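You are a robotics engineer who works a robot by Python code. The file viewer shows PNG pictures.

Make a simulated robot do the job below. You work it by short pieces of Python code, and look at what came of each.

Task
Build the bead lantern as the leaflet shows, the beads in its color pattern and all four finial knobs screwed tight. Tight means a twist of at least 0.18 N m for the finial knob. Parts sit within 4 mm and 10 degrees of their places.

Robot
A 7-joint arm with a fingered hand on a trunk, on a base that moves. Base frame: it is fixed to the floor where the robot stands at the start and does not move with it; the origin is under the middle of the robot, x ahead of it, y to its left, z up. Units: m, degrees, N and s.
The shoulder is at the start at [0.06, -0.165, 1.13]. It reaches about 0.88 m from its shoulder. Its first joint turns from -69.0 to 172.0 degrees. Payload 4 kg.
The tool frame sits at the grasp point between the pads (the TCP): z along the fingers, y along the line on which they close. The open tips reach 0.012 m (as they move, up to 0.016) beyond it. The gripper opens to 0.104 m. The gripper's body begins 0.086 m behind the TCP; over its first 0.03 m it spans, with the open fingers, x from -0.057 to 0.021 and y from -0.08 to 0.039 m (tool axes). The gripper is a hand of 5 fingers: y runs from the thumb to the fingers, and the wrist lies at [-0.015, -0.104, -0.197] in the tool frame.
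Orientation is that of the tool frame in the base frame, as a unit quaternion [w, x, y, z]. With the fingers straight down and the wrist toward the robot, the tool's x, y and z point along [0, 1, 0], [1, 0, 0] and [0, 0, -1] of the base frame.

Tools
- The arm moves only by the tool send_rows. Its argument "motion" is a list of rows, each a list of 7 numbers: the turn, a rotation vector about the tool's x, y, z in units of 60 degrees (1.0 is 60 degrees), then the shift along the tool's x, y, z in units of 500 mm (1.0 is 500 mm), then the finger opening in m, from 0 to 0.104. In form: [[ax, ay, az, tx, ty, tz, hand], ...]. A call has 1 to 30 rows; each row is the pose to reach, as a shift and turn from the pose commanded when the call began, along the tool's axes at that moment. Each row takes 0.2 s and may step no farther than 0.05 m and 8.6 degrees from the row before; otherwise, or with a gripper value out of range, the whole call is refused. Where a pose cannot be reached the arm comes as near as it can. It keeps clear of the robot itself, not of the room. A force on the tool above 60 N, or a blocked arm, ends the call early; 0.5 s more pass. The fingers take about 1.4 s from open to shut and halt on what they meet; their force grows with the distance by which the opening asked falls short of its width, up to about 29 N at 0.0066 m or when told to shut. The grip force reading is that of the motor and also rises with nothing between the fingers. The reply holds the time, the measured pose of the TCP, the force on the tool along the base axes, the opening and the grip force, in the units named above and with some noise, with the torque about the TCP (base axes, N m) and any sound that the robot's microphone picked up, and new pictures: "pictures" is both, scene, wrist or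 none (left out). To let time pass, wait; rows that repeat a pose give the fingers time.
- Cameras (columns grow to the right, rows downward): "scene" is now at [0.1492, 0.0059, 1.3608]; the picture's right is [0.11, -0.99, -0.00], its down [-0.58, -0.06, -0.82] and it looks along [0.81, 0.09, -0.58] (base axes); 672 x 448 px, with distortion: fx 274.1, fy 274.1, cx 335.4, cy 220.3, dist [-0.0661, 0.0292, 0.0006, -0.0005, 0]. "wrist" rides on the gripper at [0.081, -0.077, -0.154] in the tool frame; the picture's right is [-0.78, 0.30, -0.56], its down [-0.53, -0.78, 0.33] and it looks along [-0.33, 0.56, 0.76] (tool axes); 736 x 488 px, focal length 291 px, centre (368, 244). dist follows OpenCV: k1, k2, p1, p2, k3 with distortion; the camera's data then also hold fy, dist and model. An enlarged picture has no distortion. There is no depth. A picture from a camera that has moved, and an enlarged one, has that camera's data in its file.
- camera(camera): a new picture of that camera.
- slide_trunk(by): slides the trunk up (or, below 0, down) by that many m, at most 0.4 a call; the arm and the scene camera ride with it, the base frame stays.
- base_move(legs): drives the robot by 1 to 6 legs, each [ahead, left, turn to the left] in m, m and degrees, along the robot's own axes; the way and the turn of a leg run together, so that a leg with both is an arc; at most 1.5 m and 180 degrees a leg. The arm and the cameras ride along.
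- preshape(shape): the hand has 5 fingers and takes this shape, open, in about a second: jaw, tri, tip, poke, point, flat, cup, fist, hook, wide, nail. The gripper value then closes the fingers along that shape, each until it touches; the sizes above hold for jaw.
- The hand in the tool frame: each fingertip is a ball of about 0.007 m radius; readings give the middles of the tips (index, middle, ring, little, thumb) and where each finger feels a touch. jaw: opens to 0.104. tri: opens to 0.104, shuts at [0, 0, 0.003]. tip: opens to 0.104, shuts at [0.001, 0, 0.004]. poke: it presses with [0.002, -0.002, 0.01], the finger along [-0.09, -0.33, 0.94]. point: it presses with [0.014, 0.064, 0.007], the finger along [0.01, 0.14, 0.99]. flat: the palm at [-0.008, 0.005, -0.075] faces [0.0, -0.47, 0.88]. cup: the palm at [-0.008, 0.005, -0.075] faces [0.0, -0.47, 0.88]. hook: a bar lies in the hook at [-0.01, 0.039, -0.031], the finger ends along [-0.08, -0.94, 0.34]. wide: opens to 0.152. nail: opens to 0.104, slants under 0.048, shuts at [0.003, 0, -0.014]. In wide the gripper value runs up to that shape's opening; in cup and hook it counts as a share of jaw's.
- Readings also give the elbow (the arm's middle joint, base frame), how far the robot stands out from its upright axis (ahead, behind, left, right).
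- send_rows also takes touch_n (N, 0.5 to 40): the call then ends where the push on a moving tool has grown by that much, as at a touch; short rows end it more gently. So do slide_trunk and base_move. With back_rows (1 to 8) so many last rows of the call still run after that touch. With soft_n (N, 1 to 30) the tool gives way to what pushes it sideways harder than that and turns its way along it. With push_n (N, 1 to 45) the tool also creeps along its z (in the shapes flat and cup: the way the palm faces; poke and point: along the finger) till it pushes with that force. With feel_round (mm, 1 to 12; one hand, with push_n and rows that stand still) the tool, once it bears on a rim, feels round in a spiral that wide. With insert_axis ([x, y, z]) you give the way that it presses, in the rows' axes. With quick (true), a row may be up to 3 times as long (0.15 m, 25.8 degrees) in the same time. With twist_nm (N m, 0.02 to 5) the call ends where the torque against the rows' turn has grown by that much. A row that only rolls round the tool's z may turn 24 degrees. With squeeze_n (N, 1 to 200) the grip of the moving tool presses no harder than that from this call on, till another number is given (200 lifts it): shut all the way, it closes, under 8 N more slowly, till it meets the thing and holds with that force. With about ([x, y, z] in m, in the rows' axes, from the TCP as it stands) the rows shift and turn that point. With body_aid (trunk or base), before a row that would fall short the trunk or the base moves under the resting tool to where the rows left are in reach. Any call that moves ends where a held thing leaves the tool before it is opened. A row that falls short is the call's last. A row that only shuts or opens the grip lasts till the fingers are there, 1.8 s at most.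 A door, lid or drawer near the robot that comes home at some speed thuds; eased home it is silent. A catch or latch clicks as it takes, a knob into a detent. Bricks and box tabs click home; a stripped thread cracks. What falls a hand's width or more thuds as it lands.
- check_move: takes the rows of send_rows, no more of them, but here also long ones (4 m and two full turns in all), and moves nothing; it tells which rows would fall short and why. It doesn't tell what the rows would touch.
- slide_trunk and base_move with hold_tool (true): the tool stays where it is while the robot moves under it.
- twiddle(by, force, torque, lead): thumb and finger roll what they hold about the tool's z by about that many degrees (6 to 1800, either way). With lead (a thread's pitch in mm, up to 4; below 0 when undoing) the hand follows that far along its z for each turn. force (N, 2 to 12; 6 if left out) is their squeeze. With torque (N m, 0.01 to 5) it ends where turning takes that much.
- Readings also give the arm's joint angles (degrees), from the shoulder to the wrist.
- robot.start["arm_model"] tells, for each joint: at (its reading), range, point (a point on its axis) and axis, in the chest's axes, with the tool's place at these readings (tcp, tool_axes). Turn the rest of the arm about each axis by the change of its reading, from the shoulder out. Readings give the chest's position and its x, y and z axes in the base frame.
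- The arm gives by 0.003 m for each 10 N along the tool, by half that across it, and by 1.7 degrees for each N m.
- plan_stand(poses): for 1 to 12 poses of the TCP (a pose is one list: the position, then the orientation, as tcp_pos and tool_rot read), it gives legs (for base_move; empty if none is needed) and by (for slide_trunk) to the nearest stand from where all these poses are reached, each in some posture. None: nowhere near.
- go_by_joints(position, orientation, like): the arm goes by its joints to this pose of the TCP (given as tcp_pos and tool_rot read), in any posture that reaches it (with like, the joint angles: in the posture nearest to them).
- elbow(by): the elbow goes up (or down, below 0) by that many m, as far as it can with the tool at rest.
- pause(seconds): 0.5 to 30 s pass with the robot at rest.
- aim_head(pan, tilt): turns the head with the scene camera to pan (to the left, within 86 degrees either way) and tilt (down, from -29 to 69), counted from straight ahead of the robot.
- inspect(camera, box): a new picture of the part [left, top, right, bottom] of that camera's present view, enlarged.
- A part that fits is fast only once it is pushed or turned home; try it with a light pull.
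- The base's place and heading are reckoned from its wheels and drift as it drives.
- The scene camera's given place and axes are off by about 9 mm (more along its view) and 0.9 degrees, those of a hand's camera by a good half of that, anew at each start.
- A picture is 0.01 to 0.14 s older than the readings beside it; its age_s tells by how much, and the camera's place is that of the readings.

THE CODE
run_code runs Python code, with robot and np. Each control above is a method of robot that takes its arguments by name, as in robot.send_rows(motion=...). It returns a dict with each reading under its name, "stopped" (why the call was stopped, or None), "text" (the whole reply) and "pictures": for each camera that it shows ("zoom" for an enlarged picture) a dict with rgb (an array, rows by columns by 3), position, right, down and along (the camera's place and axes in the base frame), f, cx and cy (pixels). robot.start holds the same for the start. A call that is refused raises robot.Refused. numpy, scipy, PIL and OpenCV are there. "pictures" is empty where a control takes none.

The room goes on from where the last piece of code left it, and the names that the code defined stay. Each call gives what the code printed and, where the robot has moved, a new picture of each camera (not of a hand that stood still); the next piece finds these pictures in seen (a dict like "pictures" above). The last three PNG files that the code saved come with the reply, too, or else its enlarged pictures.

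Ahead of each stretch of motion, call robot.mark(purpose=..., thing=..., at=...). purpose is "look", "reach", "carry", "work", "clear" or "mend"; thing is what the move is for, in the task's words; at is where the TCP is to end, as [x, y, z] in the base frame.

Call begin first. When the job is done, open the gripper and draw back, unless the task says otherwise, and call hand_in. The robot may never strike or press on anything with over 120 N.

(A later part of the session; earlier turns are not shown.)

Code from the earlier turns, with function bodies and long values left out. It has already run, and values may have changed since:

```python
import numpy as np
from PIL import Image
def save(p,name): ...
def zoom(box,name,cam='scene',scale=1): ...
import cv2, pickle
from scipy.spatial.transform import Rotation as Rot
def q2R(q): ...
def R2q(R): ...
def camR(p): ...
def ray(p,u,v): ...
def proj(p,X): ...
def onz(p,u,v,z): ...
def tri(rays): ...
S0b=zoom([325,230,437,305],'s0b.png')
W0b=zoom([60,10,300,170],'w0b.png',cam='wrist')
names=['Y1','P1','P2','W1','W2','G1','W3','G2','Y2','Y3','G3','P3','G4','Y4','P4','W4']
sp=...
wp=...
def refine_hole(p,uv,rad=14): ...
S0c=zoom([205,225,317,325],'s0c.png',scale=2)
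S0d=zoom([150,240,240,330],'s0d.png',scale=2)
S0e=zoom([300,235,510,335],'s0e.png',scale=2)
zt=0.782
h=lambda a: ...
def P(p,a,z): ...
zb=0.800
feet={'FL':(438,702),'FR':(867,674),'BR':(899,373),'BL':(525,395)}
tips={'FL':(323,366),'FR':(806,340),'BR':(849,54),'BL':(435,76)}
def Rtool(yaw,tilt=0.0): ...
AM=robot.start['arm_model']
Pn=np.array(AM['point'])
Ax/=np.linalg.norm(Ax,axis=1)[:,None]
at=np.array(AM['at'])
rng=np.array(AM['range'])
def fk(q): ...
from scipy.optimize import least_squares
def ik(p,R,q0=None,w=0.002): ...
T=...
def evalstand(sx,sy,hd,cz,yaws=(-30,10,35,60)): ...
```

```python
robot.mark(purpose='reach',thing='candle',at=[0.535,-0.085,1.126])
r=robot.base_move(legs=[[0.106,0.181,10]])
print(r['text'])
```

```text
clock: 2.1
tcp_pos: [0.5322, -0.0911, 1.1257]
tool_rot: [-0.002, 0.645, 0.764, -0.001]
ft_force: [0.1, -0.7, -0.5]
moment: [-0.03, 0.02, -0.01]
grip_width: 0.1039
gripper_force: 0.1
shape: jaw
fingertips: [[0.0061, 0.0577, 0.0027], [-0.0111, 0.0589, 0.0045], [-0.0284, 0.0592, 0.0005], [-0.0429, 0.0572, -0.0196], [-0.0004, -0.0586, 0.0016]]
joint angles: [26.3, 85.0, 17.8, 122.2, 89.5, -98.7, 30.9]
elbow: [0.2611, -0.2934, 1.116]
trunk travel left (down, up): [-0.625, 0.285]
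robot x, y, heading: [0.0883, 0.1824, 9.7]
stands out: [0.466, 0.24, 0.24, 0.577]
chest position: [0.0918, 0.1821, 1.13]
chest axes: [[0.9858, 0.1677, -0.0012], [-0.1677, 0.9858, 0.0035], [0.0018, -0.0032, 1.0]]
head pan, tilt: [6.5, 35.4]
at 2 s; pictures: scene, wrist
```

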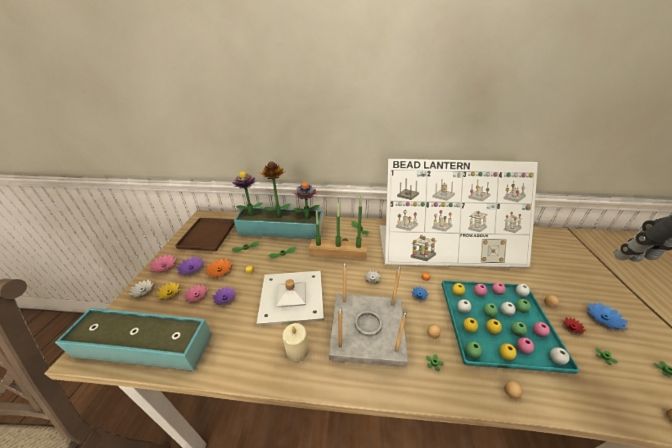

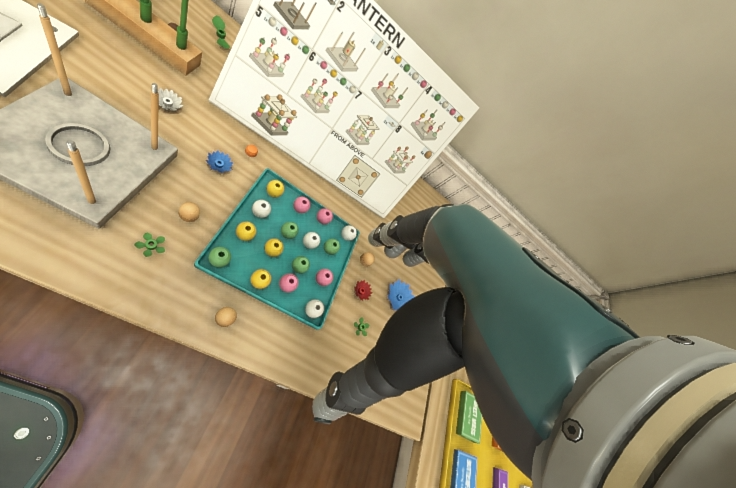

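```python
R1=robot.camera(camera='scene'); state1=r
S1a=zoom([318,255,430,370],'s1a.png',scale=2)
S1b=zoom([440,275,580,375],'s1b.png')
S1c=zoom([245,265,335,368],'s1c.png',scale=2)
W1a=zoom([190,165,370,330],'w1a.png',cam='wrist')
W1b=zoom([0,0,190,230],'w1b.png',cam='wrist',scale=2)
Image.fromarray(S1a['rgb']).resize((1344,896),Image.LANCZOS).save('s1a.png')
Image.fromarray(S1c['rgb']).resize((1344,896),Image.LANCZOS).save('s1c.png')
for p in (S1a,S1b,S1c,W1a,W1b): print({k:v for k,v in p.items() if k in('f','cx','cy','position')})
```

```text
{'position': array([0.2361, 0.2175, 1.3608]), 'f': 1036.6, 'cx': 186.2, 'cy': -131.3}
{'position': array([0.2361, 0.2175, 1.3608]), 'f': 1167.4, 'cx': -431.0, 'cy': -235.5}
{'position': array([0.2361, 0.2175, 1.3608]), 'f': 1157.0, 'cx': 531.6, 'cy': -188.9}
{'position': array([ 0.4424, -0.0248,  1.2811]), 'f': 860.4, 'cx': 628.3, 'cy': 233.6}
{'position': array([ 0.4424, -0.0248,  1.2811]), 'f': 617.3, 'cx': 780.8, 'cy': 517.7}
at 2 s; pictures: w1b.png, s1a.png, s1c.png
```

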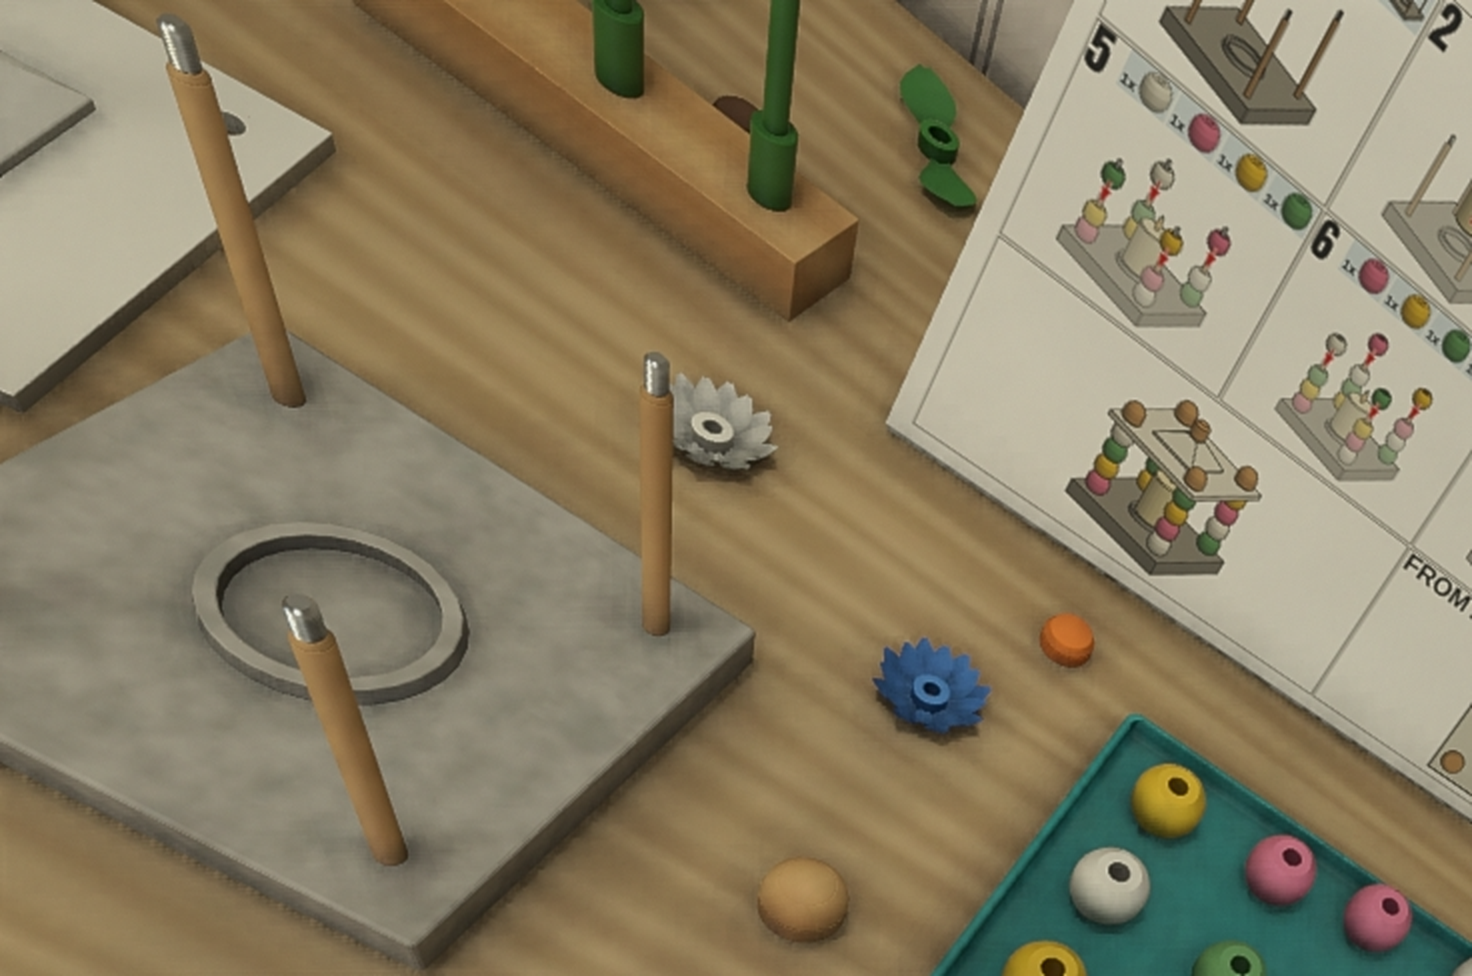

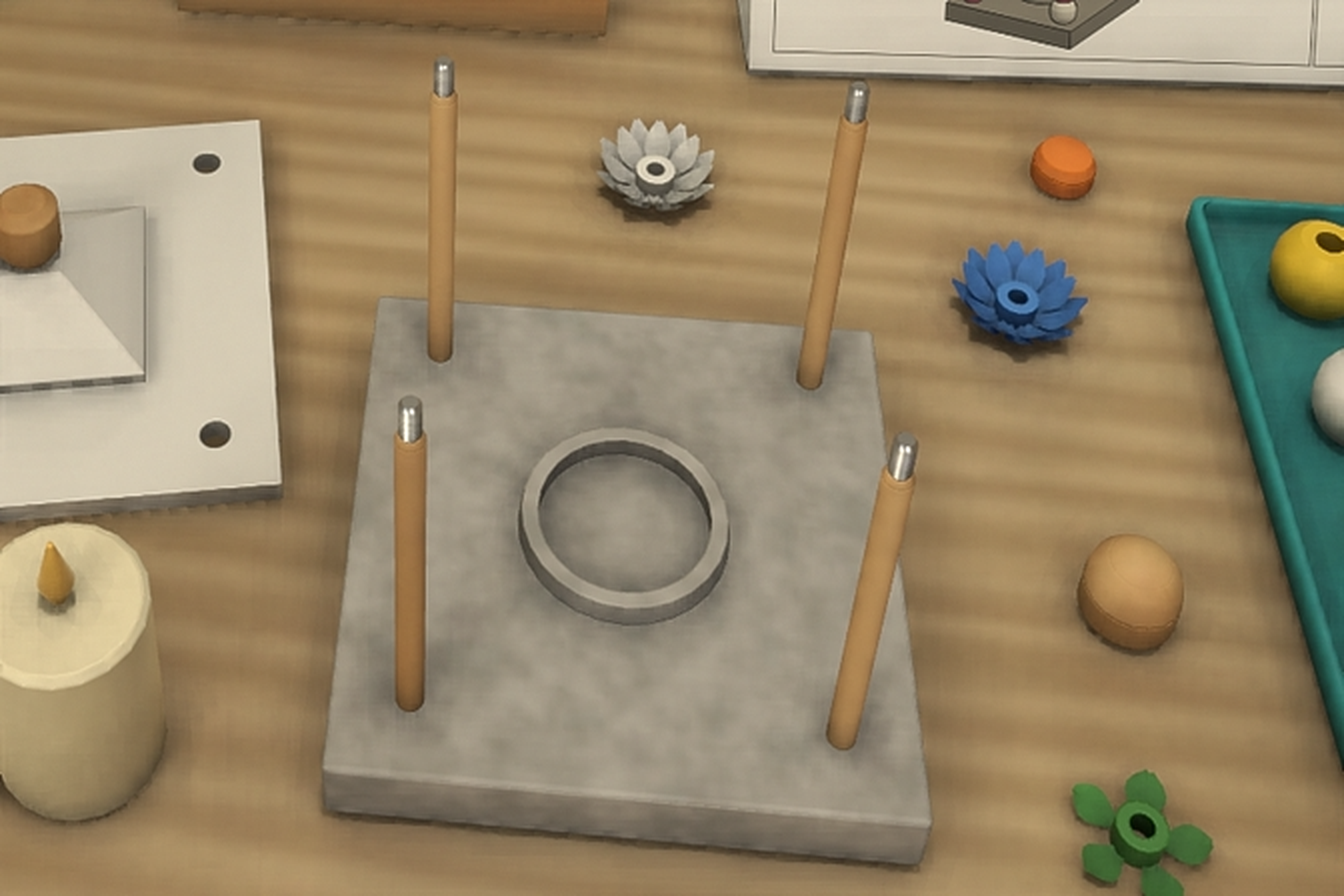

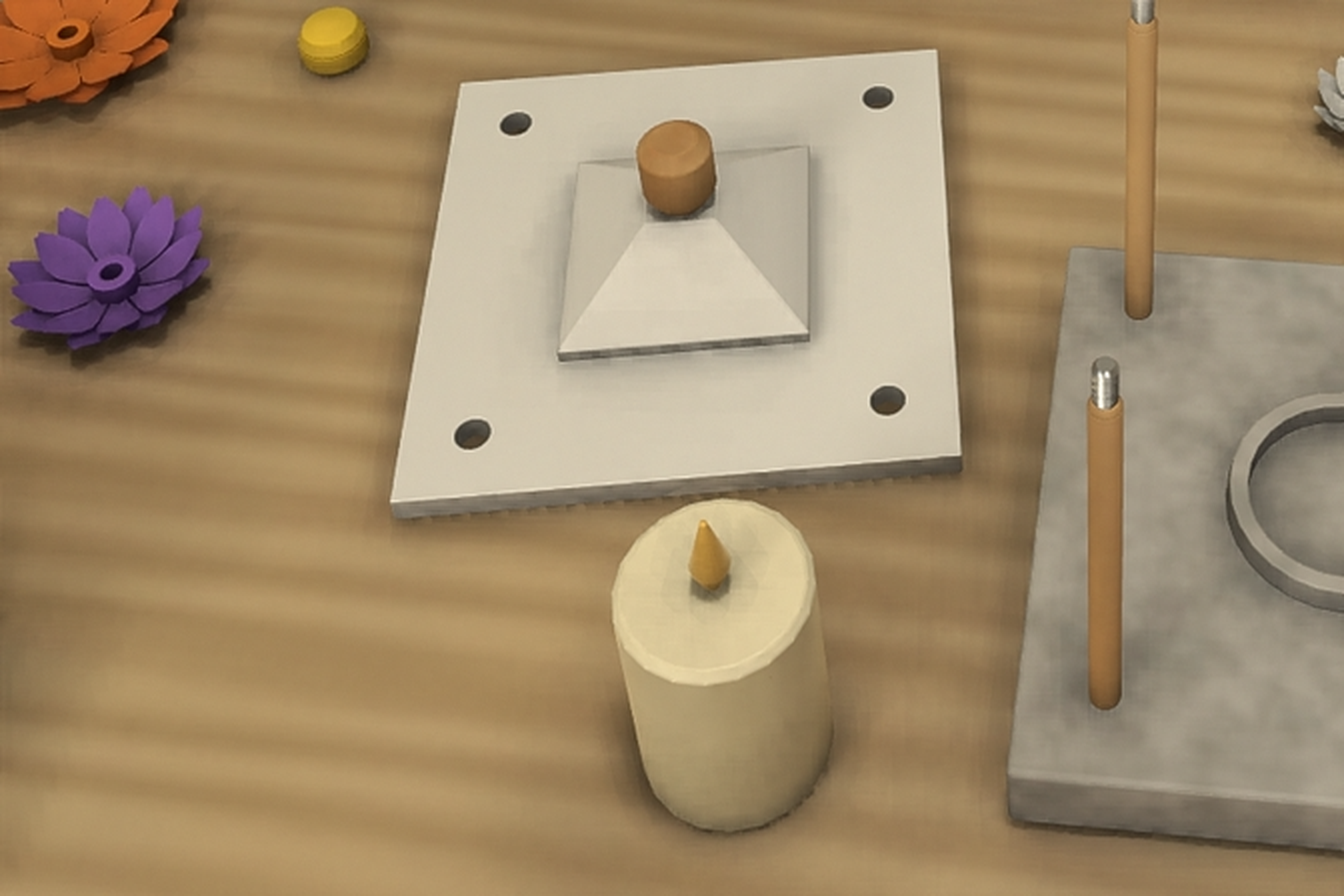

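```python
OBS=[]   # (pic, cam, stand, name, uv, sigma_px)
def add(p,cam,stand,name,uv,sig=0.7): OBS.append((p,cam,stand,name,np.array(uv,float),sig))
def dark_blob(p,uv,rad,search=0):
    im=p['rgb'].astype(float); g=im.max(2)
    u0,v0=int(uv[0]),int(uv[1]); H,W=g.shape
    if search:
        gs=cv2.GaussianBlur(g,(0,0),rad/4)-cv2.GaussianBlur(g,(0,0),rad/1.3)
        a,b=max(v0-search,0),max(u0-search,0)
        sub=gs[a:v0+search+1,b:u0+search+1]
        if sub.size==0: return None
        j,i=np.unravel_index(sub.argmin(),sub.shape); u0,v0=b+i,a+j
    if u0-rad<0 or v0-rad<0 or u0+rad>=W or v0+rad>=H: return None
    sub=g[v0-rad:v0+rad+1,u0-rad:u0+rad+1]
    c=np.median(g[v0-1:v0+2,u0-1:u0+2]); hi=np.percentile(sub,70)
    big=cv2.resize(sub,None,fx=4,fy=4,interpolation=cv2.INTER_CUBIC)
    m=(big<(c*0.4+hi*0.6)).astype(np.uint8)
    n,lab=cv2.connectedComponents(m); l=lab[rad*4+2,rad*4+2]
    if l==0: return None
    mm=(lab==l).astype(np.uint8)
    if mm[0].any() or mm[-1].any() or mm[:,0].any() or mm[:,-1].any(): return None
    cs,_=cv2.findContours(mm,cv2.RETR_EXTERNAL,cv2.CHAIN_APPROX_NONE)
    if len(cs[0])<8: return None
    (x,y),(A,B),ang=cv2.fitEllipse(cs[0])
    return np.array([(x+0.5)/4+u0-rad,(y+0.5)/4+v0-rad]),max(A,B)/4,min(A,B)/4
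PT={}
for n,a,b in zip(names,sp,wp):
    a2=dark_blob(S0b,a,14); b2=dark_blob(W0b,b,14)
    if a2: add(S0b,'s',0,n,a2[0],0.5)
    if b2: add(W0b,'w',0,n,b2[0],0.5)
    PT[n]=tri([ray(S0b,*a),ray(W0b,*b)])[0]
def show(p,marks,name,scale=2):
    im=cv2.resize(np.ascontiguousarray(p['rgb']),None,fx=scale,fy=scale,interpolation=cv2.INTER_CUBIC)
    for m in marks:
        uv=m[0]; col=m[2] if len(m)>2 else (255,0,0)
        c=(int(round(uv[0]*scale-0.5)),int(round(uv[1]*scale-0.5)))
        if abs(c[0])>1e4 or abs(c[1])>1e4: continue
        cv2.drawMarker(im,c,col,cv2.MARKER_CROSS,9,1)
        if m[1]: cv2.putText(im,m[1],(c[0]+8,c[1]-8),0,0.45,col,1)
    Image.fromarray(im).save(name)
show(S1b,[(proj(S1b,PT[n]),n) for n in names],'a.png')
show(W1a,[(proj(W1a,PT[n]),n) for n in names],'b.png')
```

```text
at 2 s; pictures: a.png, b.png
```

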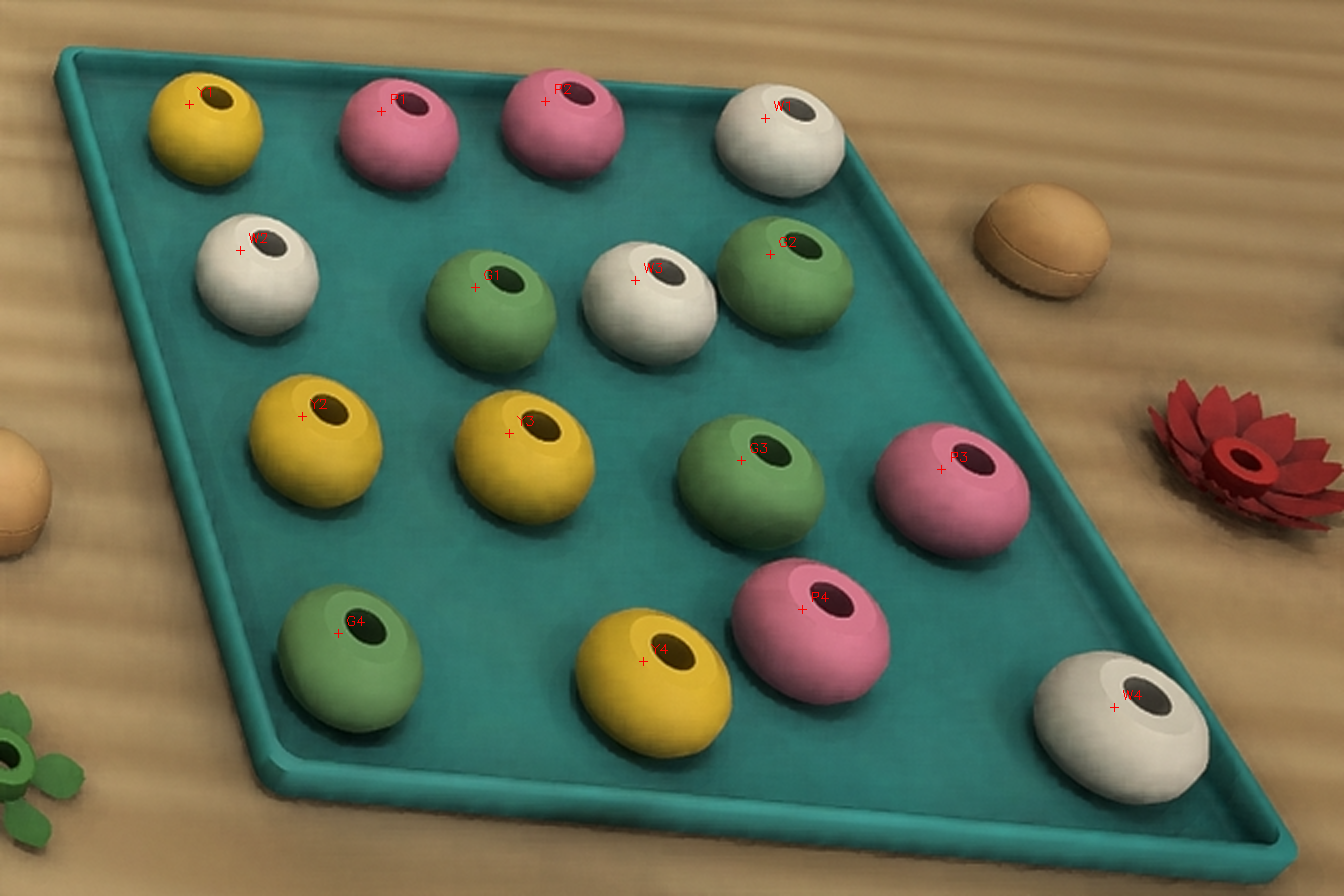

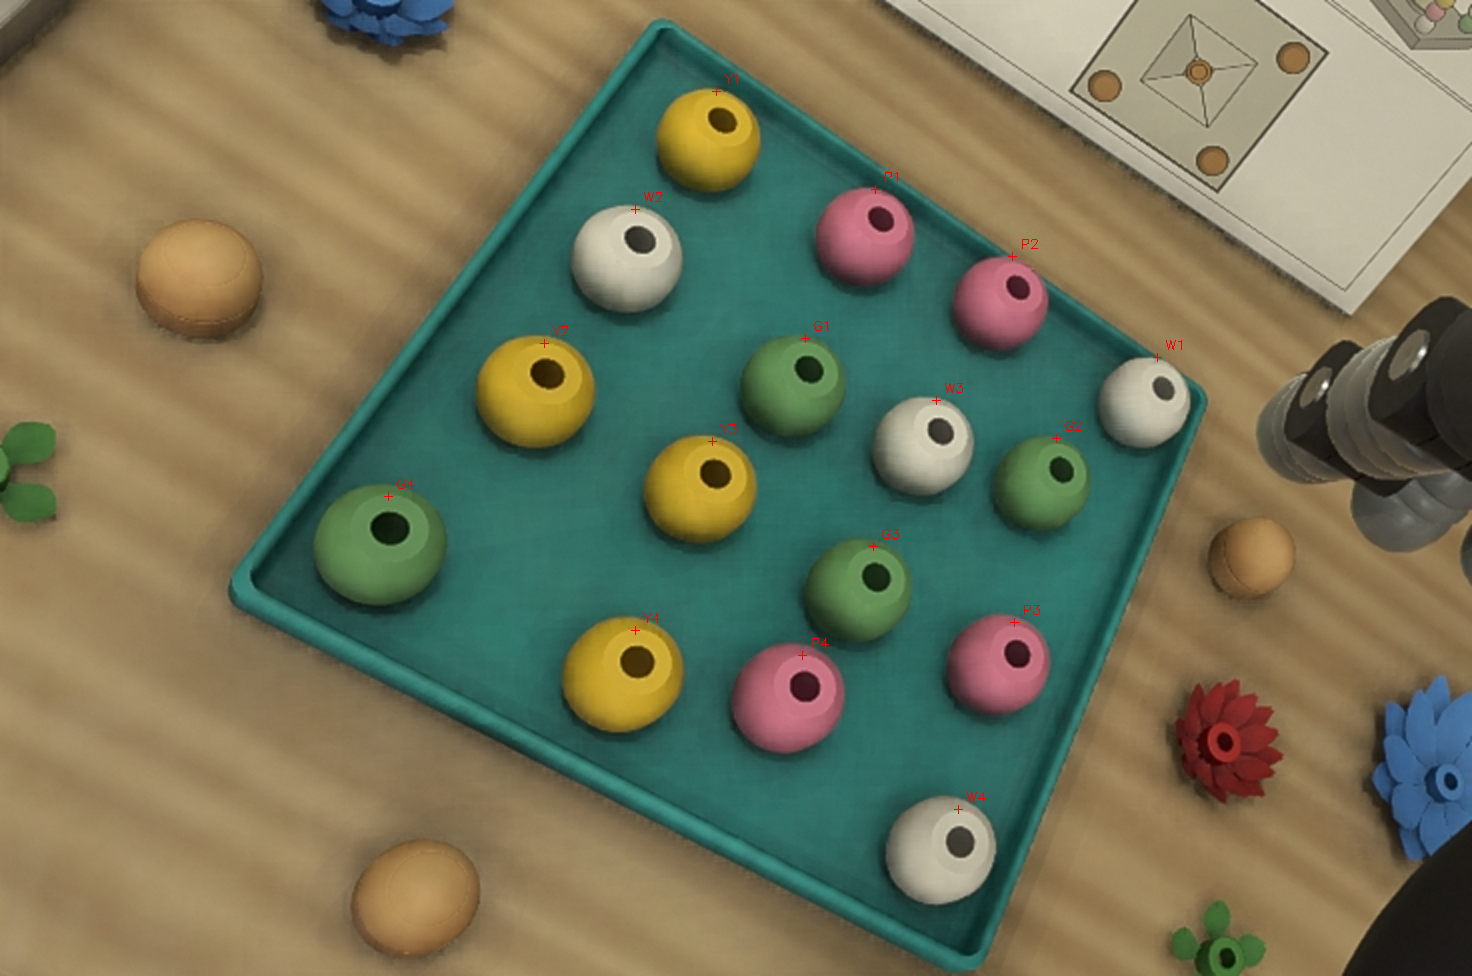

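```python
for n in names:
    a=dark_blob(S1b,proj(S1b,PT[n])+[15,-4],16,search=4)
    b=dark_blob(W1a,proj(W1a,PT[n])+[2,15],14,search=4)
    if a: add(S1b,'s',1,n,a[0],0.5)
    if b: add(W1a,'w',1,n,b[0],0.5)
    if not(a and b): print('miss',n,a,b)
def addm(p,cam,st,d,sig=1.0):
    for k,v in d.items(): add(p,cam,st,k,(v[0]/2,v[1]/2),sig)
addm(S0c,'s',0,{'tFL':(323,367),'tFR':(806,341),'tBR':(849,54),'tBL':(435,76),'fFL':(438,702),'fFR':(867,674),'fBR':(899,373),'fBL':(525,395),'flw':(796,210),'flb':(1139,283),'flg':(1162,715)})
addm(S1a,'s',1,{'tFL':(410,405),'tFR':(905,442),'tBR':(859,89),'tBL':(444,66),'fFL':(410,699),'fFR':(842,738),'fBR':(810,379),'fBL':(440,353),'flw':(655,169),'flb':(1018,297),'flg':(1142,826)})
addm(W1b,'w',1,{'tBL':(173,24),'tBR':(656,361),'tFR':(299,605),'fBL':(289,397),'fBR':(656,625),'fFR':(391,853),'flw':(712,427),'flb':(931,689)})
addm(S0d,'s',0,{'hFL':(451,496),'hFR':(905,409),'hBR':(937,138),'hBL':(537,207),'flame':(592,486),'cand':(625,561)},0.7)
addm(S1c,'s',1,{'hFL':(472,434),'hFR':(887,400),'hBR':(877,97),'hBL':(515,123),'flame':(703,522),'cand':(713,590)},0.7)
def corr(p,cam,st,X):
    """camera with corrected pose"""
    e=X['w' if cam=='w' else 's']
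    R=camR(p); pos=np.array(p['position'],float)+R@e[:3]; R=R@Rot.from_rotvec(e[3:]).as_matrix()
    if st==0:
        Rz=Rot.from_rotvec([0,0,X['o'][2]]).as_matrix(); pos=Rz@pos+[X['o'][0],X['o'][1],0]; R=Rz@R
    q=dict(p); q['position']=pos; q['right'],q['down'],q['along']=R.T; return q
CAL={'s':np.zeros(6),'w':np.zeros(6),'o':np.zeros(3)}
EXTRA=[]
def solve(verbose=True,pose_sig=(0.0003,0.0008)):
    global CAL,PT
    nm=sorted({o[3] for o in OBS})
    for n in nm:
        if n not in PT:
            PT[n]=tri([ray(corr(o[0],o[1],o[2],CAL),*o[4]) for o in OBS if o[3]==n])[0]
    # one small pose error for each distinct camera pose
    key=lambda o:(o[1],o[2],o[0].get('vid',0))
    views=sorted({key(o) for o in OBS}); vi={v:i for i,v in enumerate(views)}
    idx={n:i for i,n in enumerate(nm)}
    oi=np.array([idx[o[3]] for o in OBS]); ov=np.array([vi[key(o)] for o in OBS])
    oR=np.array([camR(o[0]) for o in OBS]); oP=np.array([o[0]['position'] for o in OBS],float)
    of=np.array([o[0]['f'] for o in OBS]); oc=np.array([[o[0]['cx'],o[0]['cy']] for o in OBS]); ouv=np.array([o[4] for o in OBS]); osig=np.array([o[5] for o in OBS])
    isw=np.array([o[1]=='w' for o in OBS]); st0=np.array([o[2]==0 for o in OBS])
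    N=len(nm);V=len(views)
    def unpack(x): return {'s':x[:6],'w':x[6:12],'o':x[12:15]},x[15:15+3*N].reshape(N,3),x[15+3*N:].reshape(V,6)
    def rep(x):
        C,X,E=unpack(x)
        e=np.where(isw[:,None],C['w'],C['s'])+E[ov]
        Xw=X[oi].copy()
        Rz=Rot.from_rotvec([0,0,C['o'][2]]).as_matrix()
        Xw[st0]=(Xw[st0]-[C['o'][0],C['o'][1],0])@Rz
        c=np.einsum('nji,nj->ni',oR,Xw-oP)-e[:,:3]
        c=Rot.from_rotvec(-e[:,3:]).apply(c)
        return of[:,None]*c[:,:2]/c[:,2:]+oc-ouv
    def f(x):
        C,X,E=unpack(x); G=lambda n:X[idx[n]]
        res=[(rep(x)/osig[:,None]).ravel(),C['s'][:3]/0.006,C['s'][3:]/0.01,C['w'][:3]/0.0035,C['w'][3:]/0.006,C['o']/[0.006,0.006,0.01],(E[:,:3]/pose_sig[0]).ravel(),(E[:,3:]/pose_sig[1]).ravel()]
        z=np.array([G(n)[2] for n in names]); res.append((z-z.mean())/0.0002)
        K=['FL','FR','BR','BL']
        for pre in 'tfh':
            Q=np.array([G(pre+k) for k in K]); res.append((Q[:,2]-Q[:,2].mean())/0.0002)
            c=Q.mean(0); d=Q[:,:2]-c[:2]
            rot=lambda v:np.array([-v[1],v[0]])
            for i in range(4): res.append((rot(d[i])-d[(i+1)%4])/0.0002)
        for k in K: res.append((G('t'+k)-G('f'+k))[:2]/0.0002)
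        res.append([(np.linalg.norm(G('tFL')-G('tBR'))-np.linalg.norm(G('hFL')-G('hBR')))/0.0003])
        res.append((G('flame')-G('cand'))[:2]/0.0003)
        for fn in EXTRA: res.append(np.atleast_1d(fn(G,C)))
        return np.concatenate([np.ravel(a) for a in res])
    x0=np.r_[CAL['s'],CAL['w'],CAL['o'],np.array([PT[n] for n in nm]).ravel(),np.zeros(6*V)]
    s=least_squares(f,x0,loss='soft_l1',f_scale=2.0,x_scale=1e-3)
    C,X,E=unpack(s.x); CAL={k:v.copy() for k,v in C.items()}
    for n in nm: PT[n]=X[idx[n]].copy()
    cov=np.linalg.inv(s.jac.T@s.jac); sd=np.sqrt(np.diag(cov))
    rr=rep(s.x)
    global VERR; VERR={v:E[i] for v,i in vi.items()}
    if verbose:
        print('rms px',np.sqrt((rr**2).mean()).round(2))
        for k,sl in (('s',slice(0,6)),('w',slice(6,12))):
            print(k,'mm',(CAL[k][:3]*1e3).round(1),'deg',np.degrees(CAL[k][3:]).round(2),'sd',(sd[sl][:3]*1e3).round(1),np.degrees(sd[sl][3:]).round(2))
        print('odo',(CAL['o'][:2]*1e3).round(1),np.degrees(CAL['o'][2]).round(2))
        for o,e in zip(OBS,rr):
            if np.linalg.norm(e)/o[5]>3: print('  out',o[1],o[2],o[0].get('vid',0),o[3],e.round(1))
        for v,i in vi.items(): print('  view',v,(E[i,:3]*1e3).round(2),np.degrees(E[i,3:]).round(3))
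    return {n:sd[15+3*idx[n]:18+3*idx[n]] for n in nm}
sd=solve()
for n in sorted(PT): print(n,PT[n].round(4),(sd[n]*1e3).round(1))
print(np.linalg.norm(PT['tFL']-PT['tFR']))
```

```text
rms px 0.2
s mm [ 2.7  4.8 -1. ] deg [0.35 0.11 0.55] sd [4.6 3.3 3.6] [0.09 0.25 0.18]
w mm [ 0.2 -1.7 -0.5] deg [0.34 0.13 0.06] sd [3.2 3.2 3.2] [0.19 0.14 0.23]
odo [-2.4 -1.5] -0.09
  view ('s', 0, 0) [ 0.12  0.1  -0.1 ] [-0.019  0.024  0.004]
  view ('s', 1, 0) [-0.11 -0.09  0.1 ] [ 0.021 -0.024 -0.001]
  view ('w', 0, 0) [ 0.03 -0.23 -0.11] [0.048 0.001 0.034]
  view ('w', 1, 0) [-0.03  0.22  0.1 ] [-0.041  0.002 -0.033]
G1 [ 0.7216 -0.0298  0.8208] [6.4 3.8 8.3]
G2 [ 0.7551 -0.1105  0.8208] [6.9 4.4 8.3]
G3 [ 0.6827 -0.0845  0.8208] [5.9 4.  8.3]
G4 [0.6053 0.0208 0.8208] [4.9 3.4 8.3]
P1 [ 0.7814 -0.0149  0.8208] [7.2 3.9 8.3]
P2 [ 0.7984 -0.0624  0.8208] [7.5 4.2 8.3]
P3 [ 0.6935 -0.1331  0.8208] [6.1 4.5 8.3]
P4 [ 0.6422 -0.0876  0.8208] [5.4 4.  8.3]
W1 [ 0.8086 -0.1228  0.8208] [7.7 4.6 8.3]
W2 [0.7173 0.0308 0.8208] [6.3 3.6 8.3]
W3 [ 0.7358 -0.0723  0.8208] [6.6 4.1 8.3]
W4 [ 0.6351 -0.1505  0.8208] [5.3 4.5 8.3]
Y1 [0.7688 0.04   0.8209] [7.1 3.7 8.3]
Y2 [0.6658 0.0215 0.8208] [5.6 3.5 8.3]
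Y3 [ 0.6751 -0.03    0.8208] [5.8 3.7 8.3]
Y4 [ 0.6179 -0.0479  0.8208] [5.  3.7 8.3]
cand [0.5154 0.3854 0.8552] [4.3 6.4 7.8]
fBL [0.6528 0.3157 0.8141] [5.6 5.6 8.3]
fBR [0.6734 0.2008 0.8142] [5.8 4.4 8.3]
fFL [0.5378 0.2951 0.8141] [4.3 5.2 8.3]
fFR [0.5584 0.1802 0.8141] [4.4 4.  8.3]
flame [0.5156 0.3853 0.8815] [4.3 6.4 7.4]
flb [0.7378 0.1361 0.799 ] [6.8 4.  8.7]
flg [0.5637 0.0995 0.7992] [4.5 3.5 8.8]
flw [0.7636 0.2635 0.7988] [7.2 5.2 8.7]
hBL [0.6839 0.5313 0.797 ] [6.4 8.6 8.7]
hBR [0.7255 0.4221 0.797 ] [6.8 7.1 8.7]
hFL [0.5747 0.4897 0.797 ] [5.1 8.  8.7]
hFR [0.6163 0.3805 0.797 ] [5.4 6.4 8.7]
tBL [0.6528 0.3157 0.9411] [5.6 5.6 6.5]
tBR [0.6734 0.2008 0.9411] [5.7 4.4 6.5]
tFL [0.5378 0.2951 0.9411] [4.3 5.2 6.5]
tFR [0.5584 0.1802 0.9411] [4.4 4.  6.5]
0.116788483431702
at 2 s; pictures: none, as the robot has not moved
```

```python
for i in range(4):
    c=robot.camera(camera='wrist'); p=c['pictures']['wrist']; print(p['position'],p['along'],p['right'],c.get('tcp_pos'),c.get('tool_rot'))
print(c.keys(), c['text'])
from scipy.spatial.transform import Slerp
from scipy.interpolate import CubicSpline
LAST=r
def pose(r=None):
    r=LAST if r is None else r
    return np.array(r['tcp_pos'],float),q2R(r['tool_rot'])
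def rows_from(P,Rs,G,p0,R0):
    out=[]
    for p,R,g in zip(P,Rs,G):
        out.append([float(v) for v in np.r_[np.degrees(Rot.from_matrix(R0.T@R).as_rotvec())/60,R0.T@(p-p0)/0.5,g]])
    return out
def chaikin(W,rad):
    """polyline with corners rounded by rad"""
    W=[np.array(w,float) for w in W]; out=[W[0]]
    for i in range(1,len(W)-1):
        a,b,c=W[i-1],W[i],W[i+1]; la,lc=np.linalg.norm(a-b),np.linalg.norm(c-b)
        r_=rad[i-1] if np.ndim(rad) else rad
        ra=min(r_,la*(0.5 if i>1 else 0.95)); rc=min(r_,lc*(0.5 if i<len(W)-2 else 0.95))
        A=b+(a-b)/la*ra; C=b+(c-b)/lc*rc
        for t in np.linspace(0,1,12): out.append((1-t)**2*A+2*t*(1-t)*b+t*t*C)
    out.append(W[-1]); return np.array(out)
def plan(way,R1=None,g0=None,g1=None,step=0.04,rad=0.04,rot=(0,1),gr=(0,1),start=None,hold=0,nmin=2,dstep=7.5):
    p0,R0=pose() if start is None else start
    R1=R0 if R1 is None else R1
    D=chaikin([p0]+list(way),rad); s=np.r_[0,np.cumsum(np.linalg.norm(np.diff(D,axis=0),axis=1))]; L=s[-1]
    ang=np.degrees(Rot.from_matrix(R0.T@R1).magnitude()); sl=Slerp([0,1],Rot.from_matrix([R0,R1]))
    g1=g0 if g1 is None else g1
    for n in range(nmin,31-hold):
        v=np.minimum(1,np.minimum(np.arange(1,n+1),np.arange(n,0,-1))/2.5); u=np.cumsum(v)/v.sum()
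        fr=np.clip((u-rot[0])/(rot[1]-rot[0]),0,1)
        if np.diff(np.r_[0,u]).max()*L<=step and np.diff(np.r_[0,fr]).max()*ang<=dstep: break
    P=np.array([np.interp(u*L,s,D[:,k]) for k in range(3)]).T
    Rs=sl(fr).as_matrix(); G=g0+(g1-g0)*np.clip((u-gr[0])/(gr[1]-gr[0]),0,1)
    rows=rows_from(P,Rs,G,p0,R0)
    return rows+[rows[-1]]*hold
def brief(r):
    p,R=pose(r); yaw=np.degrees(np.arctan2(R[1,1],R[0,1]))
    print('t',r['clock'],'tcp',p,'yaw %.1f'%yaw,'z-axis',R[:,2].round(4),'F',r['ft_force'],'M',r['moment'],'w',r['grip_width'],'gf',r['gripper_force'],'stop',r['stopped'])
    known=('clock','tcp_pos','tool_rot','ft_force','moment','grip_width','gripper_force','shape','fingertips','joint angles','elbow','trunk travel','robot x','stands out','chest','head pan')
    for l in r['text'].split('\n'):
        if not l.startswith(known): print('   >',l)
def send(rows,**kw):
    global LAST
    LAST=robot.send_rows(motion=rows,**kw); brief(LAST); return LAST
rows=plan([(0.52,0.20,1.07)],Rtool(24),0.104,0.09)
print(len(rows)); print(robot.check_move(motion=rows)['text'])
```

```text
[ 0.4424 -0.0248  1.2811] [ 0.6014 -0.2366 -0.7631] [ 0.4233 -0.7156  0.5555] None None
[ 0.4424 -0.0248  1.2811] [ 0.6014 -0.2366 -0.7631] [ 0.4233 -0.7156  0.5555] None None
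[ 0.4424 -0.0248  1.2811] [ 0.6014 -0.2366 -0.7631] [ 0.4233 -0.7156  0.5555] None None
[ 0.4424 -0.0248  1.2811] [ 0.6014 -0.2366 -0.7631] [ 0.4233 -0.7156  0.5555] None None
dict_keys(['stopped', 'text', 'taken', 'pictures']) taken
10
every row is in reach
fingertips at the last pose, as now bent (base frame): [[0.57, 0.229, 1.068], [0.578, 0.214, 1.067], [0.585, 0.199, 1.071], [0.589, 0.184, 1.09], [0.465, 0.176, 1.069]]
at 2 s; pictures: scene, wrist
```

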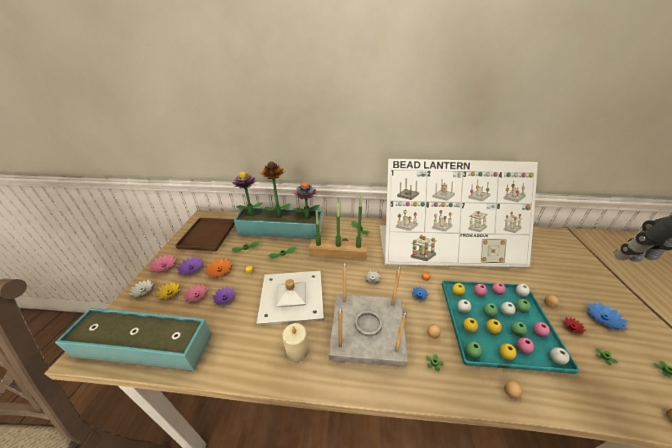

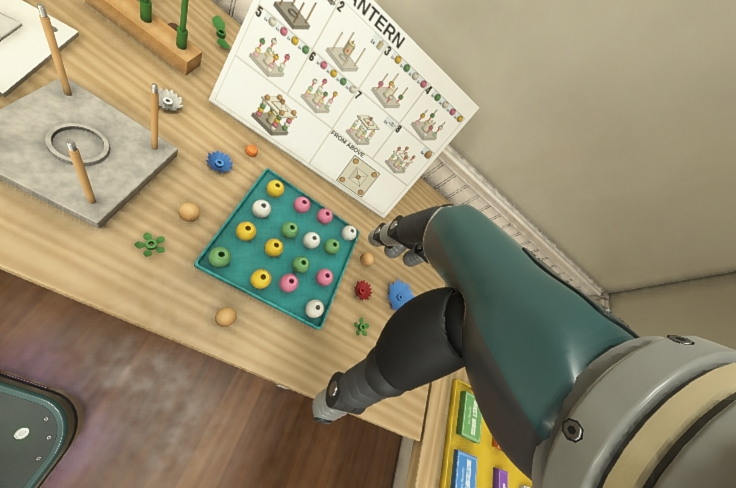

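```python
LOG=[]
def send(rows,**kw):
    global LAST
    kw.setdefault('pictures','wrist')
    LAST=robot.send_rows(motion=rows,**kw); brief(LAST)
    LOG.append((rows[-1],{k:v for k,v in LAST.items() if k!='pictures'},{k:v for k,v in LAST['pictures'].get('wrist',{}).items() if k!='rgb'}))
    return LAST
robot.mark(purpose='reach',thing='candle',at=[0.5155,0.385,0.845])
r=robot.preshape(shape='tri'); print(r['text'])
r=send(rows); print(r['text'])
p=r['pictures']['wrist']; print({k:v for k,v in p.items() if k!='rgb'})
p2=robot.camera(camera='wrist')['pictures']['wrist']; print({k:v for k,v in p2.items() if k!='rgb'})
```

```text
clock: 3.0
tcp_pos: [0.5322, -0.0911, 1.1256]
tool_rot: [-0.003, 0.645, 0.764, 0.001]
ft_force: [-0.5, 0.3, -0.4]
moment: [-0.01, 0.01, -0.02]
grip_width: 0.1018
gripper_force: 0.0
shape: tri
fingertips: [[0.009, 0.0583, 0.0034], [-0.0091, 0.0593, 0.0038], [-0.0251, -0.0076, -0.0522], [-0.036, -0.0105, -0.0549], [-0.0004, -0.0586, 0.0016]]
joint angles: [26.3, 84.8, 17.9, 122.2, 89.5, -98.8, 30.9]
elbow: [0.2606, -0.296, 1.1194]
trunk travel left (down, up): [-0.625, 0.285]
robot x, y, heading: [0.0885, 0.1829, 9.6]
stands out: [0.465, 0.24, 0.24, 0.578]
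chest position: [0.0919, 0.1821, 1.13]
chest axes: [[0.9859, 0.1676, -0.0011], [-0.1676, 0.9859, 0.0038], [0.0017, -0.0036, 1.0]]
head pan, tilt: [6.5, 35.4]
t 6.1 tcp [0.5195 0.1994 1.0706] yaw 23.7 z-axis [ 0.005  -0.0033 -1.    ] F [-0.4, 0.6, 0.2] M [0.05, 0.03, 0.03] w 0.0889 gf 0.0 stop None
   > joints allow a turn about the tool's z of: [40.0, -140.0]
clock: 6.1
tcp_pos: [0.5195, 0.1994, 1.0706]
tool_rot: [0.003, 0.547, 0.837, 0.0]
ft_force: [-0.4, 0.6, 0.2]
moment: [0.05, 0.03, 0.03]
grip_width: 0.0889
gripper_force: 0.0
shape: tri
fingertips: [[0.0084, 0.052, 0.0042], [-0.0095, 0.052, 0.0037], [-0.0256, -0.0066, -0.0548], [-0.0365, -0.0085, -0.0614], [0.0004, -0.0529, 0.0031]]
joint angles: [-27.6, 139.6, 51.2, 131.6, 92.4, -53.3, 72.1]
elbow: [0.3442, -0.1493, 1.3647]
joints allow a turn about the tool's z of: [40.0, -140.0]
trunk travel left (down, up): [-0.625, 0.285]
robot x, y, heading: [0.0884, 0.1828, 9.6]
stands out: [0.503, 0.24, 0.24, 0.454]
chest position: [0.0925, 0.1842, 1.1293]
chest axes: [[0.9859, 0.1676, -0.0017], [-0.1676, 0.9859, 0.0023], [0.002, -0.002, 1.0]]
head pan, tilt: [6.5, 35.4]
{'position': array([0.4165, 0.2429, 1.2246]), 'right': array([ 0.5813, -0.5909,  0.5595]), 'down': array([-0.495 , -0.8024, -0.3333]), 'along': array([ 0.6458, -0.0833, -0.7589]), 'f': 290.9, 'cx': 368.0, 'cy': 244.0, 'age_s': 0.033}
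{'position': array([0.4165, 0.2429, 1.2246]), 'right': array([ 0.5813, -0.5909,  0.5595]), 'down': array([-0.495 , -0.8024, -0.3333]), 'along': array([ 0.6458, -0.0833, -0.7589]), 'f': 290.9, 'cx': 368.0, 'cy': 244.0, 'age_s': 0.033}
at 6 s; pictures: scene, wrist
```

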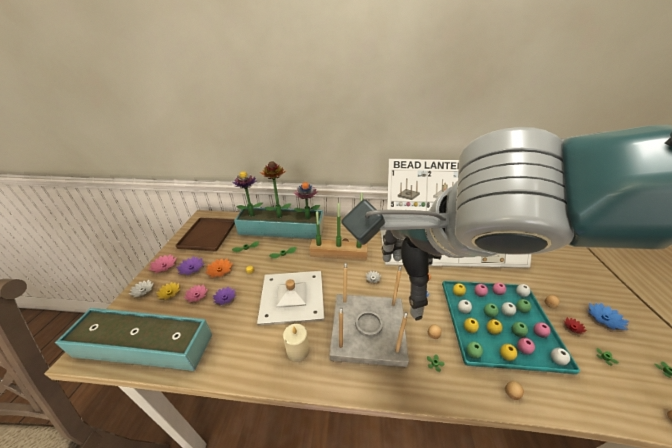

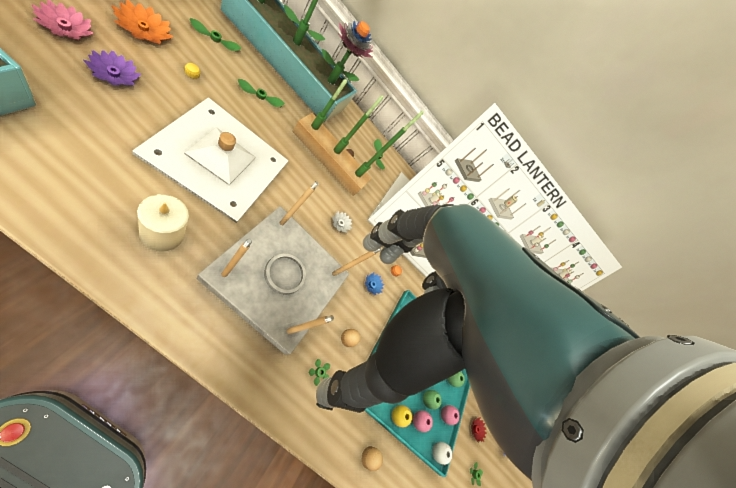

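```python
VID=[0]
def newview(): VID[0]+=1
def wz(box,name=None,scale=2):
    p=robot.inspect(camera='wrist',box=[int(round(b)) for b in box])['pictures']['zoom']; p['vid']=VID[0]
    if name: Image.fromarray(p['rgb']).resize((int(736*scale),int(488*scale)),Image.LANCZOS).save(name)
    return p
def C(p,cam='w'): return corr(p,cam,1,CAL)
newview()
W2a=wz([190,170,400,360]); W2b=wz([120,90,300,260]); W2c=wz([300,350,500,485])
show(W2a,[(proj(C(W2a),PT[n]),n) for n in PT],'a.png')
show(W2b,[(proj(C(W2b),PT[n]),n) for n in PT],'b.png')
show(W2c,[(proj(C(W2c),PT[n]),n) for n in PT],'c.png')
```

```text
at 6 s; pictures: a.png, b.png, c.png
```

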